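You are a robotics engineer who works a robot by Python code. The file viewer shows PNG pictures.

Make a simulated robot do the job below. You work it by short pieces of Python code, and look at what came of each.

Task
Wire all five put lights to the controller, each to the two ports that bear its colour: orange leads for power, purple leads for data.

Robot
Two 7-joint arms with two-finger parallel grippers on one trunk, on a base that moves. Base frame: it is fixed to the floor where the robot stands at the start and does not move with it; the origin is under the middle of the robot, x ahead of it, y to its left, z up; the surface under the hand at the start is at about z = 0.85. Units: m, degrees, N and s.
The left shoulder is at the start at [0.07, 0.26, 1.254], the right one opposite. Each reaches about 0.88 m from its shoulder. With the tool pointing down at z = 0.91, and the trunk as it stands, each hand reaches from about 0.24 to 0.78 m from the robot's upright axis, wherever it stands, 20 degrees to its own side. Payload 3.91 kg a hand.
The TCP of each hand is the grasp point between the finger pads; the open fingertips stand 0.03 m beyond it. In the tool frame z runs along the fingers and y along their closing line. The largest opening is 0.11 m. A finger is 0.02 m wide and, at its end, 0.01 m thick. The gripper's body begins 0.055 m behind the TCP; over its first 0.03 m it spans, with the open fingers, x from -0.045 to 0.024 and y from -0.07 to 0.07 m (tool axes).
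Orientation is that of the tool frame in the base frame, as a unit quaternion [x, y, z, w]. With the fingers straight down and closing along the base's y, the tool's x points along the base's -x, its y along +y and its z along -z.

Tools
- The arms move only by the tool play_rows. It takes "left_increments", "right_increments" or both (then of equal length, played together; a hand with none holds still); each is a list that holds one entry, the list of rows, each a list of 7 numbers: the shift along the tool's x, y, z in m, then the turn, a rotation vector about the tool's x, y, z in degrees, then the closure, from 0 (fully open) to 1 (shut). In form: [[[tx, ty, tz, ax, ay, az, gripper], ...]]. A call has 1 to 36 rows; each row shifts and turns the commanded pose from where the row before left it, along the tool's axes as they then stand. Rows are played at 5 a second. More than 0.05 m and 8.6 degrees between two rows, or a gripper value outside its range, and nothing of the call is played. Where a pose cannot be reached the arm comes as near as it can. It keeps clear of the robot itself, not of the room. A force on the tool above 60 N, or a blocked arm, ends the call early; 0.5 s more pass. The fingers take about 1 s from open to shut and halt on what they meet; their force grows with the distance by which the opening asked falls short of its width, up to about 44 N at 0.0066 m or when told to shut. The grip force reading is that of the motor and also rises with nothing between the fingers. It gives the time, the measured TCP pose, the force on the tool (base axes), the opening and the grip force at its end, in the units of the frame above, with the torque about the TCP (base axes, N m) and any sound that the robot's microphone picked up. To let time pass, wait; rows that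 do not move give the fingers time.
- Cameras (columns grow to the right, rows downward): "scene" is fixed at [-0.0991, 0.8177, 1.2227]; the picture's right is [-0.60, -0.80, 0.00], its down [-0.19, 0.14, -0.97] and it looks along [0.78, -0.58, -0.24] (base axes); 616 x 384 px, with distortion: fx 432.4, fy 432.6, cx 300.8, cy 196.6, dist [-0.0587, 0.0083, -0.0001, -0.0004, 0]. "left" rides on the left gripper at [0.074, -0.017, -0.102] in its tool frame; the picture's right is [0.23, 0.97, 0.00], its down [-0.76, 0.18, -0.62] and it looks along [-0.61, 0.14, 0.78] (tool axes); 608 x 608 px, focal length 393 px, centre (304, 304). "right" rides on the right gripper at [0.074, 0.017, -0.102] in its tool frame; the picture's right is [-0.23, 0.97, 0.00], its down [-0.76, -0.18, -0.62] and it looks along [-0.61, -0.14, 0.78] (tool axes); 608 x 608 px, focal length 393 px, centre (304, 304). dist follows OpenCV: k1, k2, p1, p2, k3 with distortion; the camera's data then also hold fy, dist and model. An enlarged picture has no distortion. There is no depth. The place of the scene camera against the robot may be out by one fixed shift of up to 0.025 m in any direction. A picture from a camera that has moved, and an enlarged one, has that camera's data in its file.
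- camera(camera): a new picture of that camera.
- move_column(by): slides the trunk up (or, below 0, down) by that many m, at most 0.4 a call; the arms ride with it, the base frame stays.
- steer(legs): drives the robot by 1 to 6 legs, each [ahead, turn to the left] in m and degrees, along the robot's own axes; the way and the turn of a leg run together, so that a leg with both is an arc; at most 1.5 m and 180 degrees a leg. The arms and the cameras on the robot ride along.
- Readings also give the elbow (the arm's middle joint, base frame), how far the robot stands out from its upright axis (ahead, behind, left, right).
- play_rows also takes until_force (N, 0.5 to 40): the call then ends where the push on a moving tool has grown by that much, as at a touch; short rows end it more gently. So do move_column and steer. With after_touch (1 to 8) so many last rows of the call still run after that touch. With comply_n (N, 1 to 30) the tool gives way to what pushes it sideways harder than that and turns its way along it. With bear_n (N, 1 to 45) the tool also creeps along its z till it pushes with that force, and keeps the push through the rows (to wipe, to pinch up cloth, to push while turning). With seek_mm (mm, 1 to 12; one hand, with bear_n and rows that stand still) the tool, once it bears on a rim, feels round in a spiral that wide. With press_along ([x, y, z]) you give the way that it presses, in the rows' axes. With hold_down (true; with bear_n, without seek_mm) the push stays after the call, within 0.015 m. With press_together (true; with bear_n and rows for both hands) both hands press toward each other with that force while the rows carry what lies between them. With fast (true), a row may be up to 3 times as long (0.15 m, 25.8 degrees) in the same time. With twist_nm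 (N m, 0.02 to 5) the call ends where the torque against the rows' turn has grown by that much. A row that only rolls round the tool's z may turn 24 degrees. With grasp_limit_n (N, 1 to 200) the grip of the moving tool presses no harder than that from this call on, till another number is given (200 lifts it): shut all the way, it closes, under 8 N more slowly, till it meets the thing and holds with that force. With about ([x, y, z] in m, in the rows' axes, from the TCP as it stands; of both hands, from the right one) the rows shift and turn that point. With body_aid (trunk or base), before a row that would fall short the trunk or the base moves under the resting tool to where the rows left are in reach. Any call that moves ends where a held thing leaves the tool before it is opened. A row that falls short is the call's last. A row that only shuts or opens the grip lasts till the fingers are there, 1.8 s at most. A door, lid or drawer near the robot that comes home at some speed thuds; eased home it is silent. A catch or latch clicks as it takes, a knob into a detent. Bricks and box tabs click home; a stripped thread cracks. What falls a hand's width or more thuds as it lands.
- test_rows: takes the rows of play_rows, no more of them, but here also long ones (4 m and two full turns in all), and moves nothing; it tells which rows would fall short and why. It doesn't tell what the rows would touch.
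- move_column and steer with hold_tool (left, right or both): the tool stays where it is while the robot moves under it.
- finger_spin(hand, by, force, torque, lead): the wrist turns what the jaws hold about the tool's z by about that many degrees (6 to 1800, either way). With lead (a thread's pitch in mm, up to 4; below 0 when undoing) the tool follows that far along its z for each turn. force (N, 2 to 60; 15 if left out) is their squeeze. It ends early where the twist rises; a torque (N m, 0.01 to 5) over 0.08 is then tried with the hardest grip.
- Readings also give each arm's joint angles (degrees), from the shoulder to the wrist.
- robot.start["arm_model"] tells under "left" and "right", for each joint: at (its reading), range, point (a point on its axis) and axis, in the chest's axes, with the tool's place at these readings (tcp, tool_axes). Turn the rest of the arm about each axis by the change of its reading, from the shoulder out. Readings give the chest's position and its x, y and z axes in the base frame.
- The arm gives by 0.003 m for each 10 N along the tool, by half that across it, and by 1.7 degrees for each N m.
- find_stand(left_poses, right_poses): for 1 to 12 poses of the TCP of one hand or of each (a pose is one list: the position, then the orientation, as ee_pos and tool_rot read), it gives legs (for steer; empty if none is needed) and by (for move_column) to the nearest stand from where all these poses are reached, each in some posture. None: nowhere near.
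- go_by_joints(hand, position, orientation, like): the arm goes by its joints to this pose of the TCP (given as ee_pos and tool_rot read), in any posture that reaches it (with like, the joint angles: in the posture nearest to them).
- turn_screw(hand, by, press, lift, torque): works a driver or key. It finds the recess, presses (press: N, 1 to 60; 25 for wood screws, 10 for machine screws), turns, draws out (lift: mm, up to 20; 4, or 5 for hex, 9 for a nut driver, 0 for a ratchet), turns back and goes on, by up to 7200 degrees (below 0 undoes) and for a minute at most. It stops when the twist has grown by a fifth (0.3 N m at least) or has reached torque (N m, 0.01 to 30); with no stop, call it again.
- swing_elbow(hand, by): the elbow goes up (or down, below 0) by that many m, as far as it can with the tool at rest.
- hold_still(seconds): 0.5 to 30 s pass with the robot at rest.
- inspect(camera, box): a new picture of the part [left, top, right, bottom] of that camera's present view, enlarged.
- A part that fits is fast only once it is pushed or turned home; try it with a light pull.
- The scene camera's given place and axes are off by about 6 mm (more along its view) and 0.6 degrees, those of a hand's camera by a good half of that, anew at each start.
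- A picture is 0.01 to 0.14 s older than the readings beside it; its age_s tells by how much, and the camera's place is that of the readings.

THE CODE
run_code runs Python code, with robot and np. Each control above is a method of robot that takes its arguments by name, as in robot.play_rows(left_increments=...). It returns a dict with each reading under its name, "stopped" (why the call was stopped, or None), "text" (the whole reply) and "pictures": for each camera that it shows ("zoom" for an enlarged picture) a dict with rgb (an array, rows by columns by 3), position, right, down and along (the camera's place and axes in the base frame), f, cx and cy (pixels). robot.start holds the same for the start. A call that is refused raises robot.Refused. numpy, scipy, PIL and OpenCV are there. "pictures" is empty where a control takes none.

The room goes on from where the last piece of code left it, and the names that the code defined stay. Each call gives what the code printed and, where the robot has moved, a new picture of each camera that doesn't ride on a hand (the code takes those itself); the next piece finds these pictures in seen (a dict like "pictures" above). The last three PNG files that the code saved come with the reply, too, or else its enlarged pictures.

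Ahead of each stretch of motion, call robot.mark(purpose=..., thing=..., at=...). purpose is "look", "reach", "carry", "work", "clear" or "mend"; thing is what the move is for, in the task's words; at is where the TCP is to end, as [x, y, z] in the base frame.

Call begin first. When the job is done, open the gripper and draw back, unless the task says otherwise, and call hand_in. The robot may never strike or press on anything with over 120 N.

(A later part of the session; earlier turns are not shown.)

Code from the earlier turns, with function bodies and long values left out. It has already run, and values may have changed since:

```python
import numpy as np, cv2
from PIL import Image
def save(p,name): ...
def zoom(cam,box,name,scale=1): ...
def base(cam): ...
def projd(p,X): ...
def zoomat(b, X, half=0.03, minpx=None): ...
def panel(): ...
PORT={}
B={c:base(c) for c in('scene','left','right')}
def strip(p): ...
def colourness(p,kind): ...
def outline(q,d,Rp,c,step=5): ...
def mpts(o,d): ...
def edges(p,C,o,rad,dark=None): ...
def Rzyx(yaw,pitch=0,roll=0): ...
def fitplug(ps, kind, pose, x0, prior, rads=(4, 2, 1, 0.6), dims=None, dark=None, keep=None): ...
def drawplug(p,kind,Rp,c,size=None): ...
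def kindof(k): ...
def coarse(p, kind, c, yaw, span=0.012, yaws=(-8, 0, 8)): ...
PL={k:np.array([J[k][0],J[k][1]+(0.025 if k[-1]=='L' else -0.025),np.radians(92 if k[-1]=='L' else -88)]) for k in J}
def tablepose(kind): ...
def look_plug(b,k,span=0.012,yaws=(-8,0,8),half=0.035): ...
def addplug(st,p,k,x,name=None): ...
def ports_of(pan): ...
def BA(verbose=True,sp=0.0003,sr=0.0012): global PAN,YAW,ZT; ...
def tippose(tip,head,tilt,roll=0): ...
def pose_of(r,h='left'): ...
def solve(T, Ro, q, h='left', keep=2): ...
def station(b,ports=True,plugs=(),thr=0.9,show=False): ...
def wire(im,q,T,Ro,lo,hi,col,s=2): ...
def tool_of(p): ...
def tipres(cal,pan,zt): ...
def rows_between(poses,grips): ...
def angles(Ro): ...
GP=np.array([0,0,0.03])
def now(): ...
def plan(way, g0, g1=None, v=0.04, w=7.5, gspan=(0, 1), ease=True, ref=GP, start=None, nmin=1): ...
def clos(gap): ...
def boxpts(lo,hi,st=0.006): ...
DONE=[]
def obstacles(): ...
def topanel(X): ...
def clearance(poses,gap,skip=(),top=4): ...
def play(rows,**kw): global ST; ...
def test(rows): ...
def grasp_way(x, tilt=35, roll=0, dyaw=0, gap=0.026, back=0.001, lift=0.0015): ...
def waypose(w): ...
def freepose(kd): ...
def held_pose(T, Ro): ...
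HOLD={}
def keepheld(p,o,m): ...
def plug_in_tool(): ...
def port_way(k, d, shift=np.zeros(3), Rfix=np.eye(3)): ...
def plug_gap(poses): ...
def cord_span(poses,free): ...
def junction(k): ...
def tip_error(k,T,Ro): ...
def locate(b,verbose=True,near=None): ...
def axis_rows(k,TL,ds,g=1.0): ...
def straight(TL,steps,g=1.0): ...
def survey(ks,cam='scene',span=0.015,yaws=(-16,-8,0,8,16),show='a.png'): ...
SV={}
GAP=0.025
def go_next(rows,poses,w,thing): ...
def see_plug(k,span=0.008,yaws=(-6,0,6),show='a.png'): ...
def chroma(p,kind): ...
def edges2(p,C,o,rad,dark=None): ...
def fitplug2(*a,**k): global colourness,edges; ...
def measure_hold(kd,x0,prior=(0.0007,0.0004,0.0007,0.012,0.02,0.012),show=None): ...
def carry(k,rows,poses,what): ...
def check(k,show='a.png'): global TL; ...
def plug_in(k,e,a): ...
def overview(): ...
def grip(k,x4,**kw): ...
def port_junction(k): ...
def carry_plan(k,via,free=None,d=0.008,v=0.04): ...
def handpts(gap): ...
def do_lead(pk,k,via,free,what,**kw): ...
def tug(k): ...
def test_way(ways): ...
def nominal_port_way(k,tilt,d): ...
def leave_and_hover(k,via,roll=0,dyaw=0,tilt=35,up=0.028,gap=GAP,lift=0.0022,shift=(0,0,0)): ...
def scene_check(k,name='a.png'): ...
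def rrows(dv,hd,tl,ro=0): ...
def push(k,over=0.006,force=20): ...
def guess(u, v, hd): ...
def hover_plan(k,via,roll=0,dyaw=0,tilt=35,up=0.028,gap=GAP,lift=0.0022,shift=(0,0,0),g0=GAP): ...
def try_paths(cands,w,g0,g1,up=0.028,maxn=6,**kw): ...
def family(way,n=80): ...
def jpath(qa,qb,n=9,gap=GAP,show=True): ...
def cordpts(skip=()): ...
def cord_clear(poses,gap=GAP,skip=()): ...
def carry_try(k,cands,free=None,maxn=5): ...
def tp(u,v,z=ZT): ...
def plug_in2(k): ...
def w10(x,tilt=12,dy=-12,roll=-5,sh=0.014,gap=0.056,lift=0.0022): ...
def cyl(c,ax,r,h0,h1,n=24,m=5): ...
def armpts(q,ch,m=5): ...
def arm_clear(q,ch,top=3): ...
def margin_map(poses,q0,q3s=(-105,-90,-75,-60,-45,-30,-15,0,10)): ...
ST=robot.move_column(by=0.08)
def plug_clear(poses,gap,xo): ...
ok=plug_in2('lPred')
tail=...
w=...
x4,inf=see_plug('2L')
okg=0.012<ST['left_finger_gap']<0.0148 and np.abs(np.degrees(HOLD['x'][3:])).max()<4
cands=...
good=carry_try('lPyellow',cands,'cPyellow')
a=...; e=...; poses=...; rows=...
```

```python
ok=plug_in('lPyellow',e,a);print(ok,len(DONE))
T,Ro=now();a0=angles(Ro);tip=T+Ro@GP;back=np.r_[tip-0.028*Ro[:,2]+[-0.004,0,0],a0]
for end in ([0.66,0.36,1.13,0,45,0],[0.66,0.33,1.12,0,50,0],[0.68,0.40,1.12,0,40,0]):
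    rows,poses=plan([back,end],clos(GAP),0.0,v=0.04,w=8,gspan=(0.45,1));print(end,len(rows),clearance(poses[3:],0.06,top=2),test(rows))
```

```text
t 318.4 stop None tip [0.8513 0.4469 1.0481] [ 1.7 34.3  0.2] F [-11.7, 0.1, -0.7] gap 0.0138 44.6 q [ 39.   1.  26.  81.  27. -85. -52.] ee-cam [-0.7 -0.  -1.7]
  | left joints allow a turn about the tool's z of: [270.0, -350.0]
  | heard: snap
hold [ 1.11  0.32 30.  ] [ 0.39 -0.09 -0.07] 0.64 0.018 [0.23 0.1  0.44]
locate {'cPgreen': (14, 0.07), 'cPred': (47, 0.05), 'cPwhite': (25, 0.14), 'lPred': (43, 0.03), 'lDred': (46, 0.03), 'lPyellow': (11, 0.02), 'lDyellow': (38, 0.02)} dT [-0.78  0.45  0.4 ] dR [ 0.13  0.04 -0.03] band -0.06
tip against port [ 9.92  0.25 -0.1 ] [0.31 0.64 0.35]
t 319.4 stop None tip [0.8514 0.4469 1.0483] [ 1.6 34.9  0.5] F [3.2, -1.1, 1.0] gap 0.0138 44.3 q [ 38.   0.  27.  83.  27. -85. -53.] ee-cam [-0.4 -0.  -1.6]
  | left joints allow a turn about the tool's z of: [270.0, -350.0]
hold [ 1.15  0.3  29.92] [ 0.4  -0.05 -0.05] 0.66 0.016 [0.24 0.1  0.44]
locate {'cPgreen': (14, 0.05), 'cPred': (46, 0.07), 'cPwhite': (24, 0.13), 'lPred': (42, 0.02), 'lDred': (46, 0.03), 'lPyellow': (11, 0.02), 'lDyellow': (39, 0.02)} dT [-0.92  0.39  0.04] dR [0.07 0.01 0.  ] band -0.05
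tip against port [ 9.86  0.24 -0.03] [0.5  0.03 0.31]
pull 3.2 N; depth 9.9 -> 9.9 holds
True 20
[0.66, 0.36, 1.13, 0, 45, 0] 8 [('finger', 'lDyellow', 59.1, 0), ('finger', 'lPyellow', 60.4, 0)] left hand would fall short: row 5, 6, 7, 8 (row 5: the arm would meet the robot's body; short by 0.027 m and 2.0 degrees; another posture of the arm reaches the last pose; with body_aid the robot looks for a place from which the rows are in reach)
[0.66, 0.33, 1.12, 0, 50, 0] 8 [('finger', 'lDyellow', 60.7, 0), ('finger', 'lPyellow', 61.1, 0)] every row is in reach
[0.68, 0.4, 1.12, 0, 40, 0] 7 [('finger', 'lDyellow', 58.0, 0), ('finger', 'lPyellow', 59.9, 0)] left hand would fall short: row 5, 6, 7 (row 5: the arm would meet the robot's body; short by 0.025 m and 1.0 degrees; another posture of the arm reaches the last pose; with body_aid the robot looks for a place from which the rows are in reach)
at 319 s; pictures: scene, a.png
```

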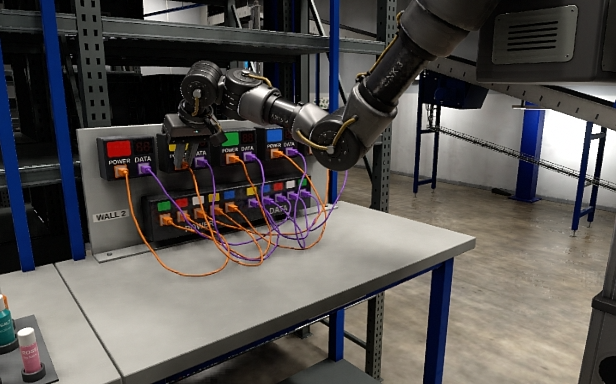

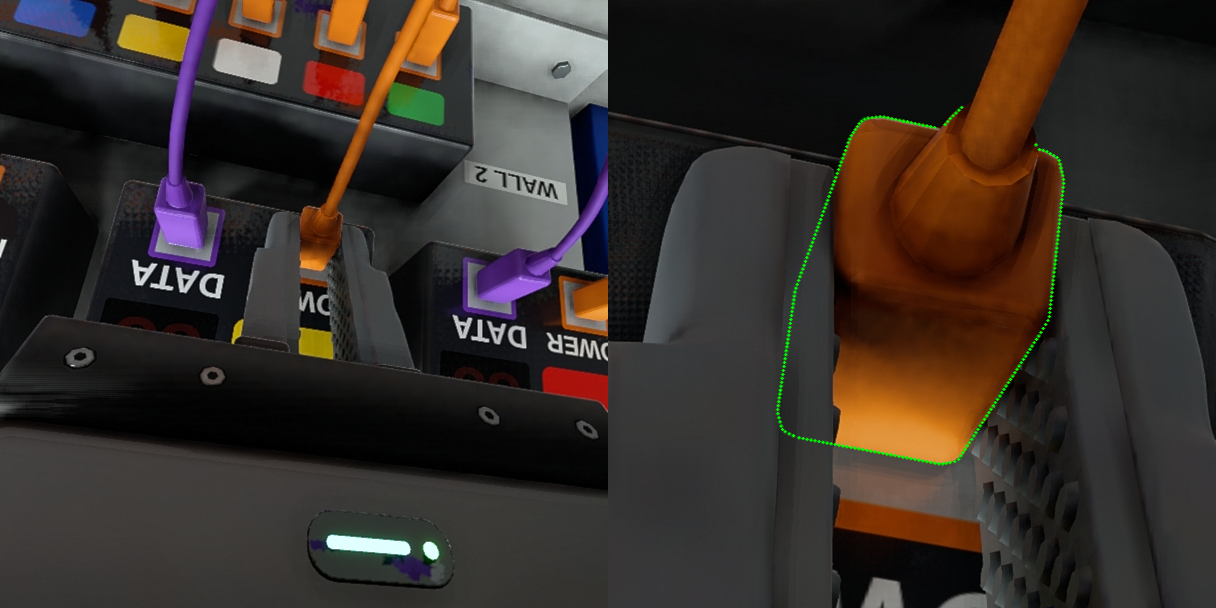

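```python
for end in ([0.66,0.33,1.14,0,58,0],[0.66,0.33,1.12,0,50,0]):
    rows,poses=plan([back,end],clos(GAP),0.0,v=0.04,w=8,gspan=(0.45,1));t_=test(rows);print(end,t_[:100])
    if t_=='every row is in reach': break
if t_=='every row is in reach':
    robot.mark(purpose='clear',thing='orange power lead for the yellow light',at=poses[-1][0].tolist())
    robot.play_rows(left_increments=[[[0,0,0,0,0,0,clos(GAP)]]])
    play(rows+[[0,0,0,0,0,0,0.0]])
    print(ST['left_elbow'],arm_clear(ST['left_joint angles'],np.array(ST['chest position'])),clearance([now()],0.11),cord_clear([now()],0.11))
    B['scene']=base('scene');zoom('scene',[85,115,365,300],'b',2.0);save(B['left'],'a.png');B['right']=base('right');zoom('right',[280,80,608,350],'c',1.6)
```

```text
[0.66, 0.33, 1.14, 0, 58, 0] every row is in reach
t 322.9 stop None tip [0.6589 0.3306 1.1397] [-0.1 57.6 -0.3] F [-0.9, -0.9, -0.1] gap 0.1094 0.1 q [  9. -10.  12. 142.  45. -94. -60.] ee-cam [-0.4  0.4 -2.6]
  | left joints allow a turn about the tool's z of: [130.0, 0.0]
[0.3172, 0.2011, 1.0451] [(146, 'j4', 'table'), (208, 'fore', 'table'), (311, 'j5', 'table')] [('finger', 'lDyellow', 183.7, 0), ('finger', 'lPyellow', 187.6, 0), ('finger', 'lDgreen', 187.6, 0), ('finger', 'lPgreen', 188.8, 0)] (160, 0)
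b (385, 616, 3) 885.4 466.6 169.5
c (608, 608, 3) 728.4 44.5 469.0
at 323 s; pictures: scene, b.png, a.png, c.png
```

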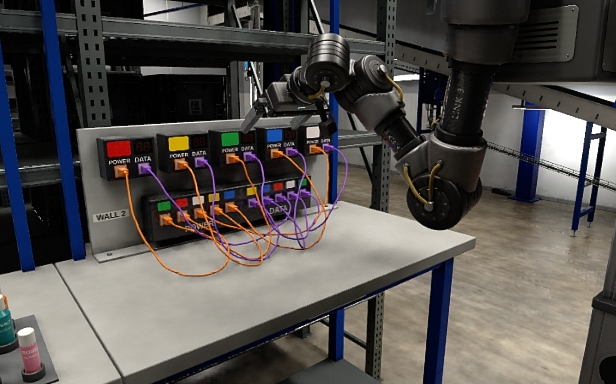

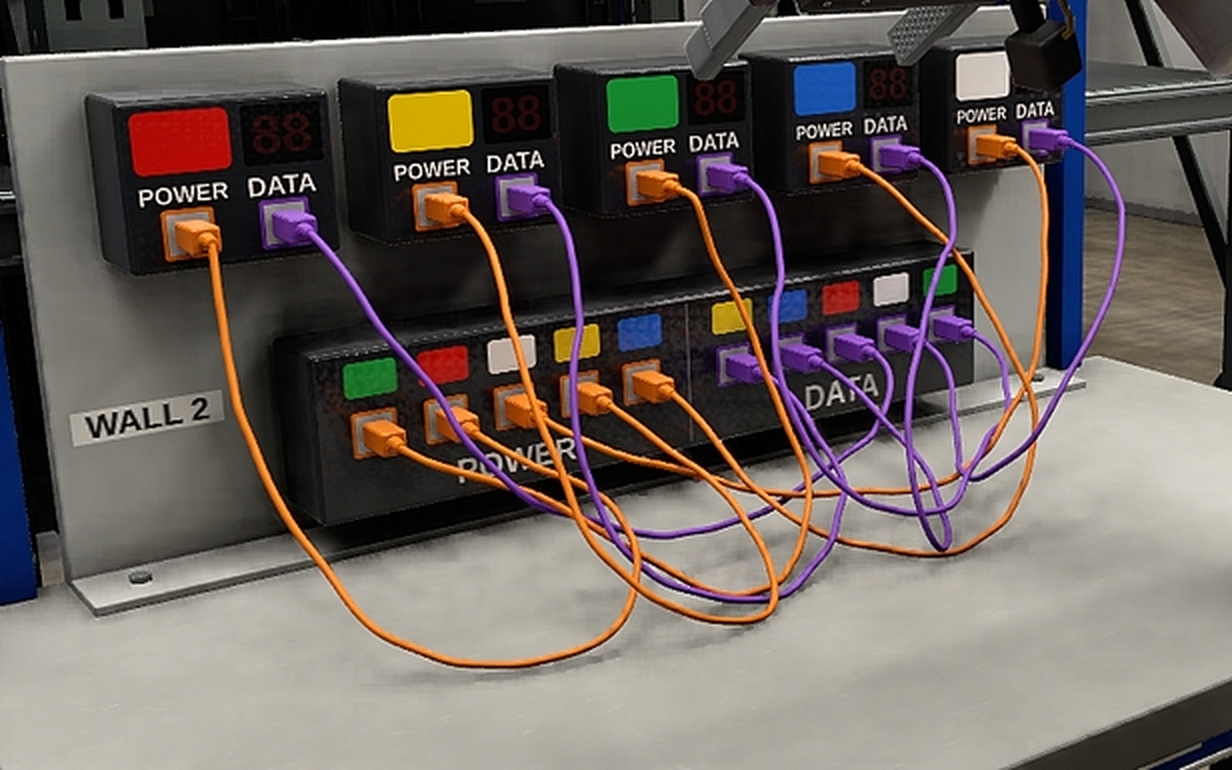

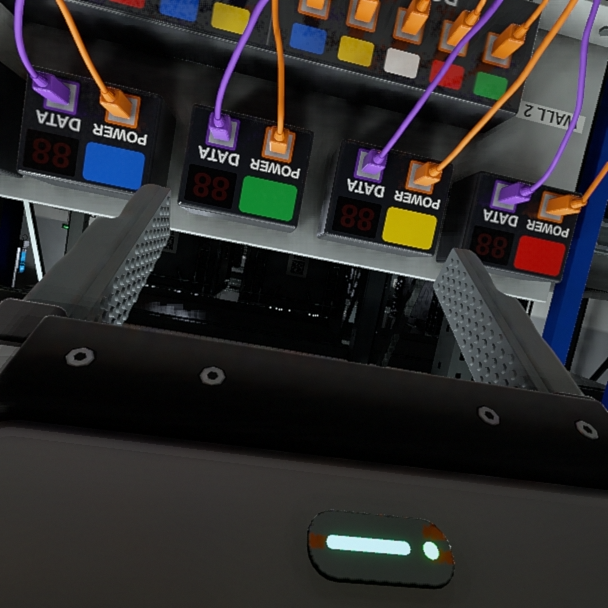

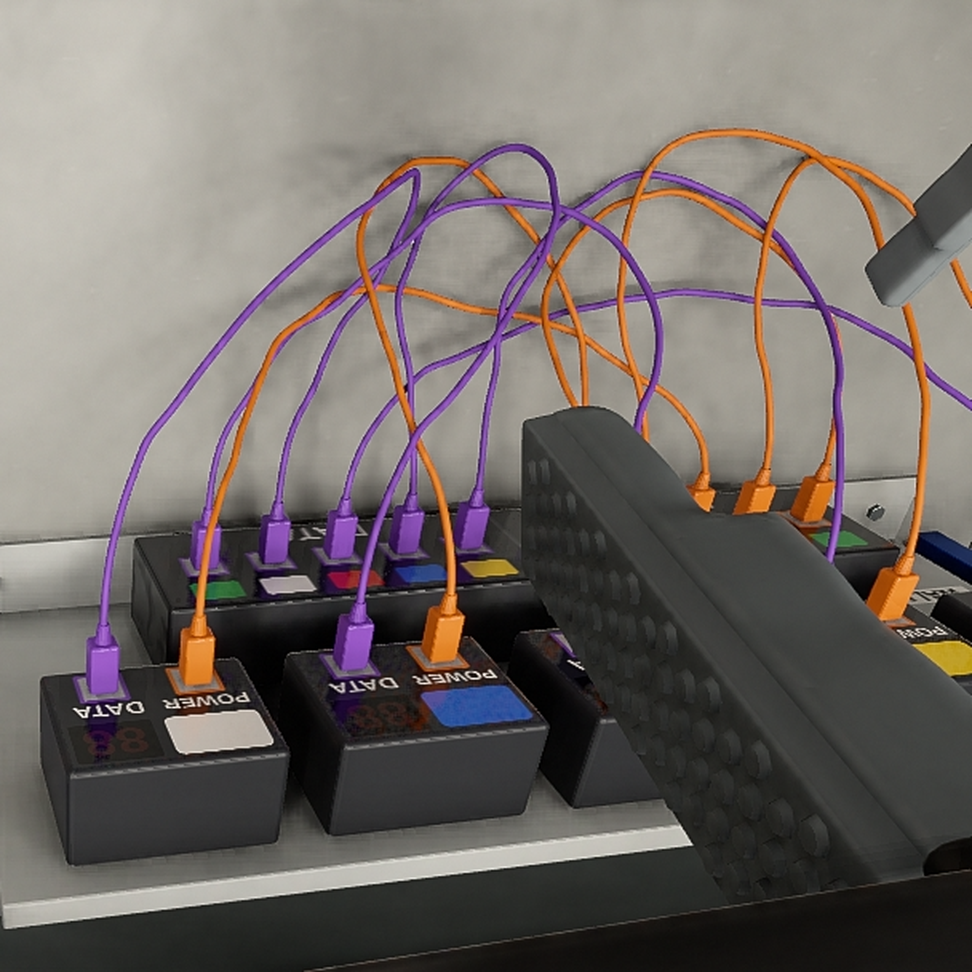

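```python
n,t,Z=panel();Rp=np.c_[n,t,Z];tiles={}
for k in sorted(PORT,key=lambda k:(k[0],-PORT[k][1])):
    kd=k[1];c=PORT[k]-n*0.014;p=zoomat(B['scene'],c,0.016)
    y,inf=fitplug2([p],kd,lambda y:(Rp,c+y[0]*n+y[1]*Z),np.zeros(2),np.array([0.004,0.001]),rads=(2,1,0.7),keep=lambda p,o,m:m[:,0]<0.008)
    print(k,'gap to face mm',round(-y[0]*1000,1),'dz',round(y[1]*1000,1),inf['n'],inf['med'])
    im=p['rgb'];h,w_=im.shape[:2];s=min(h,w_);tiles[k]=cv2.resize(im[:, (w_-s)//2:(w_+s)//2],(300,300),interpolation=cv2.INTER_AREA)
    cv2.putText(tiles[k],k,(5,20),cv2.FONT_HERSHEY_SIMPLEX,0.6,(255,255,255),2)
ks=list(tiles);Image.fromarray(np.vstack([np.hstack([tiles[k] for k in ks[i*5:i*5+5]]) for i in range(4)])).save('a.png')
zoom('scene',[232,180,345,262],'b',2.0);zoom('scene',[160,195,290,285],'c',2.0)
```

```text
cPgreen gap to face mm -0.0 dz 0.0 27 0.109
cPred gap to face mm 0.5 dz 0.3 28 0.087
cPwhite gap to face mm 0.5 dz 0.1 26 0.1
cPyellow gap to face mm 0.1 dz 0.4 28 0.083
cPblue gap to face mm -0.0 dz 0.0 28 0.067
cDyellow gap to face mm 0.6 dz 0.4 22 0.077
cDblue gap to face mm 0.6 dz 0.3 27 0.045
cDred gap to face mm 0.3 dz 0.3 29 0.068
cDwhite gap to face mm 0.5 dz 0.0 24 0.065
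cDgreen gap to face mm -0.0 dz 0.3 29 0.068
lPred gap to face mm 0.6 dz 0.1 28 0.22
lDred gap to face mm 0.0 dz -0.4 32 0.354
lPyellow gap to face mm 0.4 dz 0.4 30 0.119
lDyellow gap to face mm 0.6 dz 0.3 27 0.075
lPgreen gap to face mm 0.2 dz 0.1 28 0.045
lDgreen gap to face mm -0.5 dz -0.1 27 0.074
lPblue gap to face mm 0.1 dz 0.0 27 0.076
lDblue gap to face mm 0.5 dz 0.5 28 0.062
lPwhite gap to face mm -0.1 dz -0.1 27 0.169
lDwhite gap to face mm -0.8 dz 0.4 25 0.115
b (385, 616, 3) 2026.1 365.8 77.8
c (385, 616, 3) 1833.9 631.7 6.9
at 323 s; pictures: a.png, b.png, c.png
```

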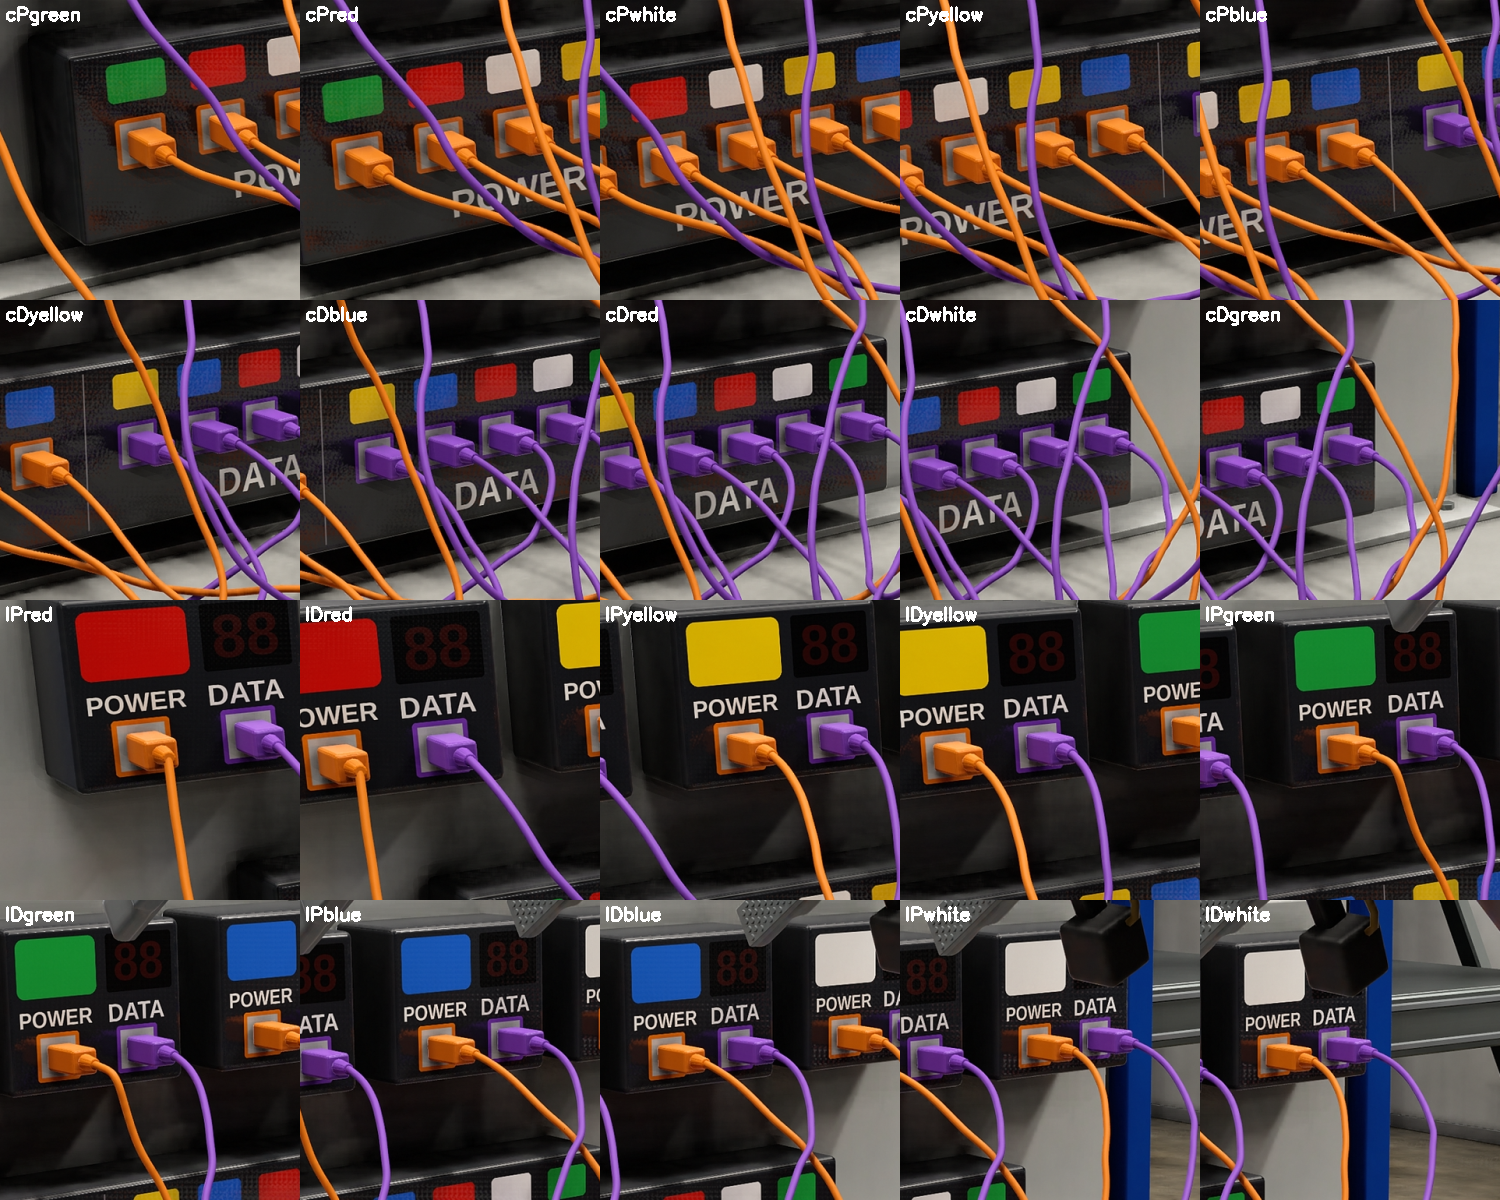

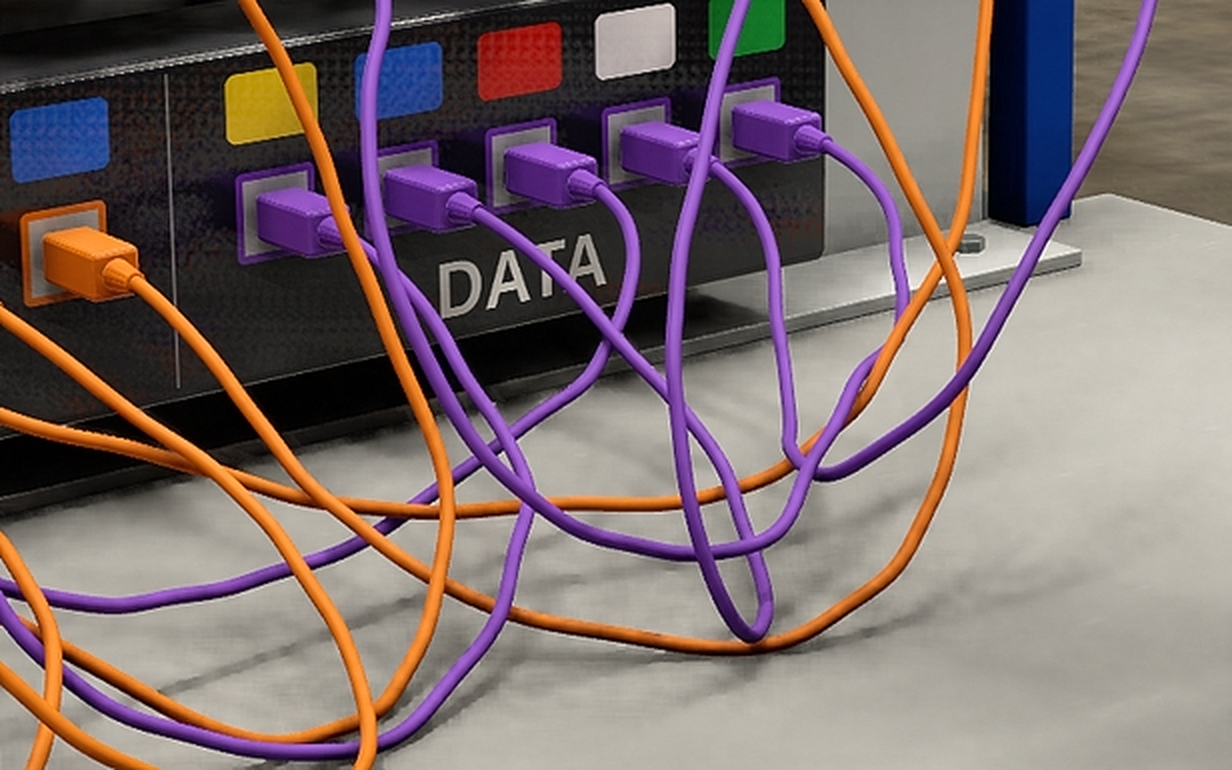

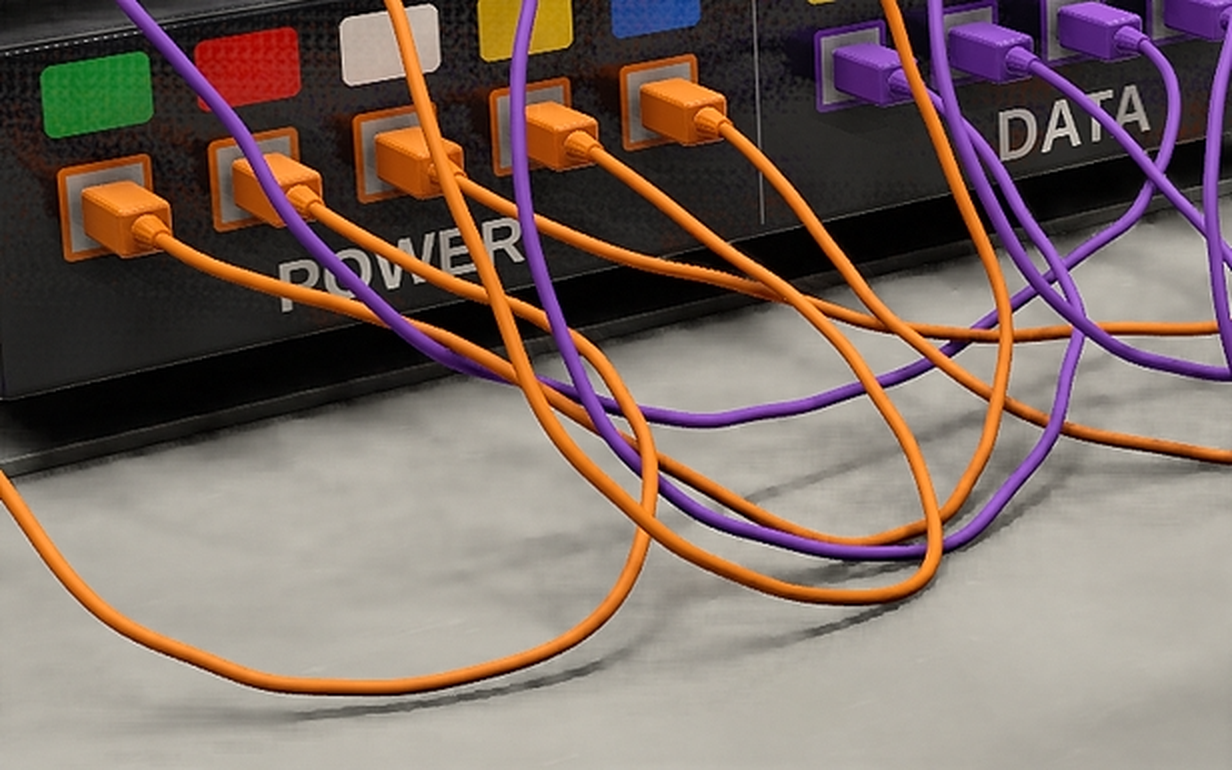

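Request:
hand_in()

```text
Handed in.
```

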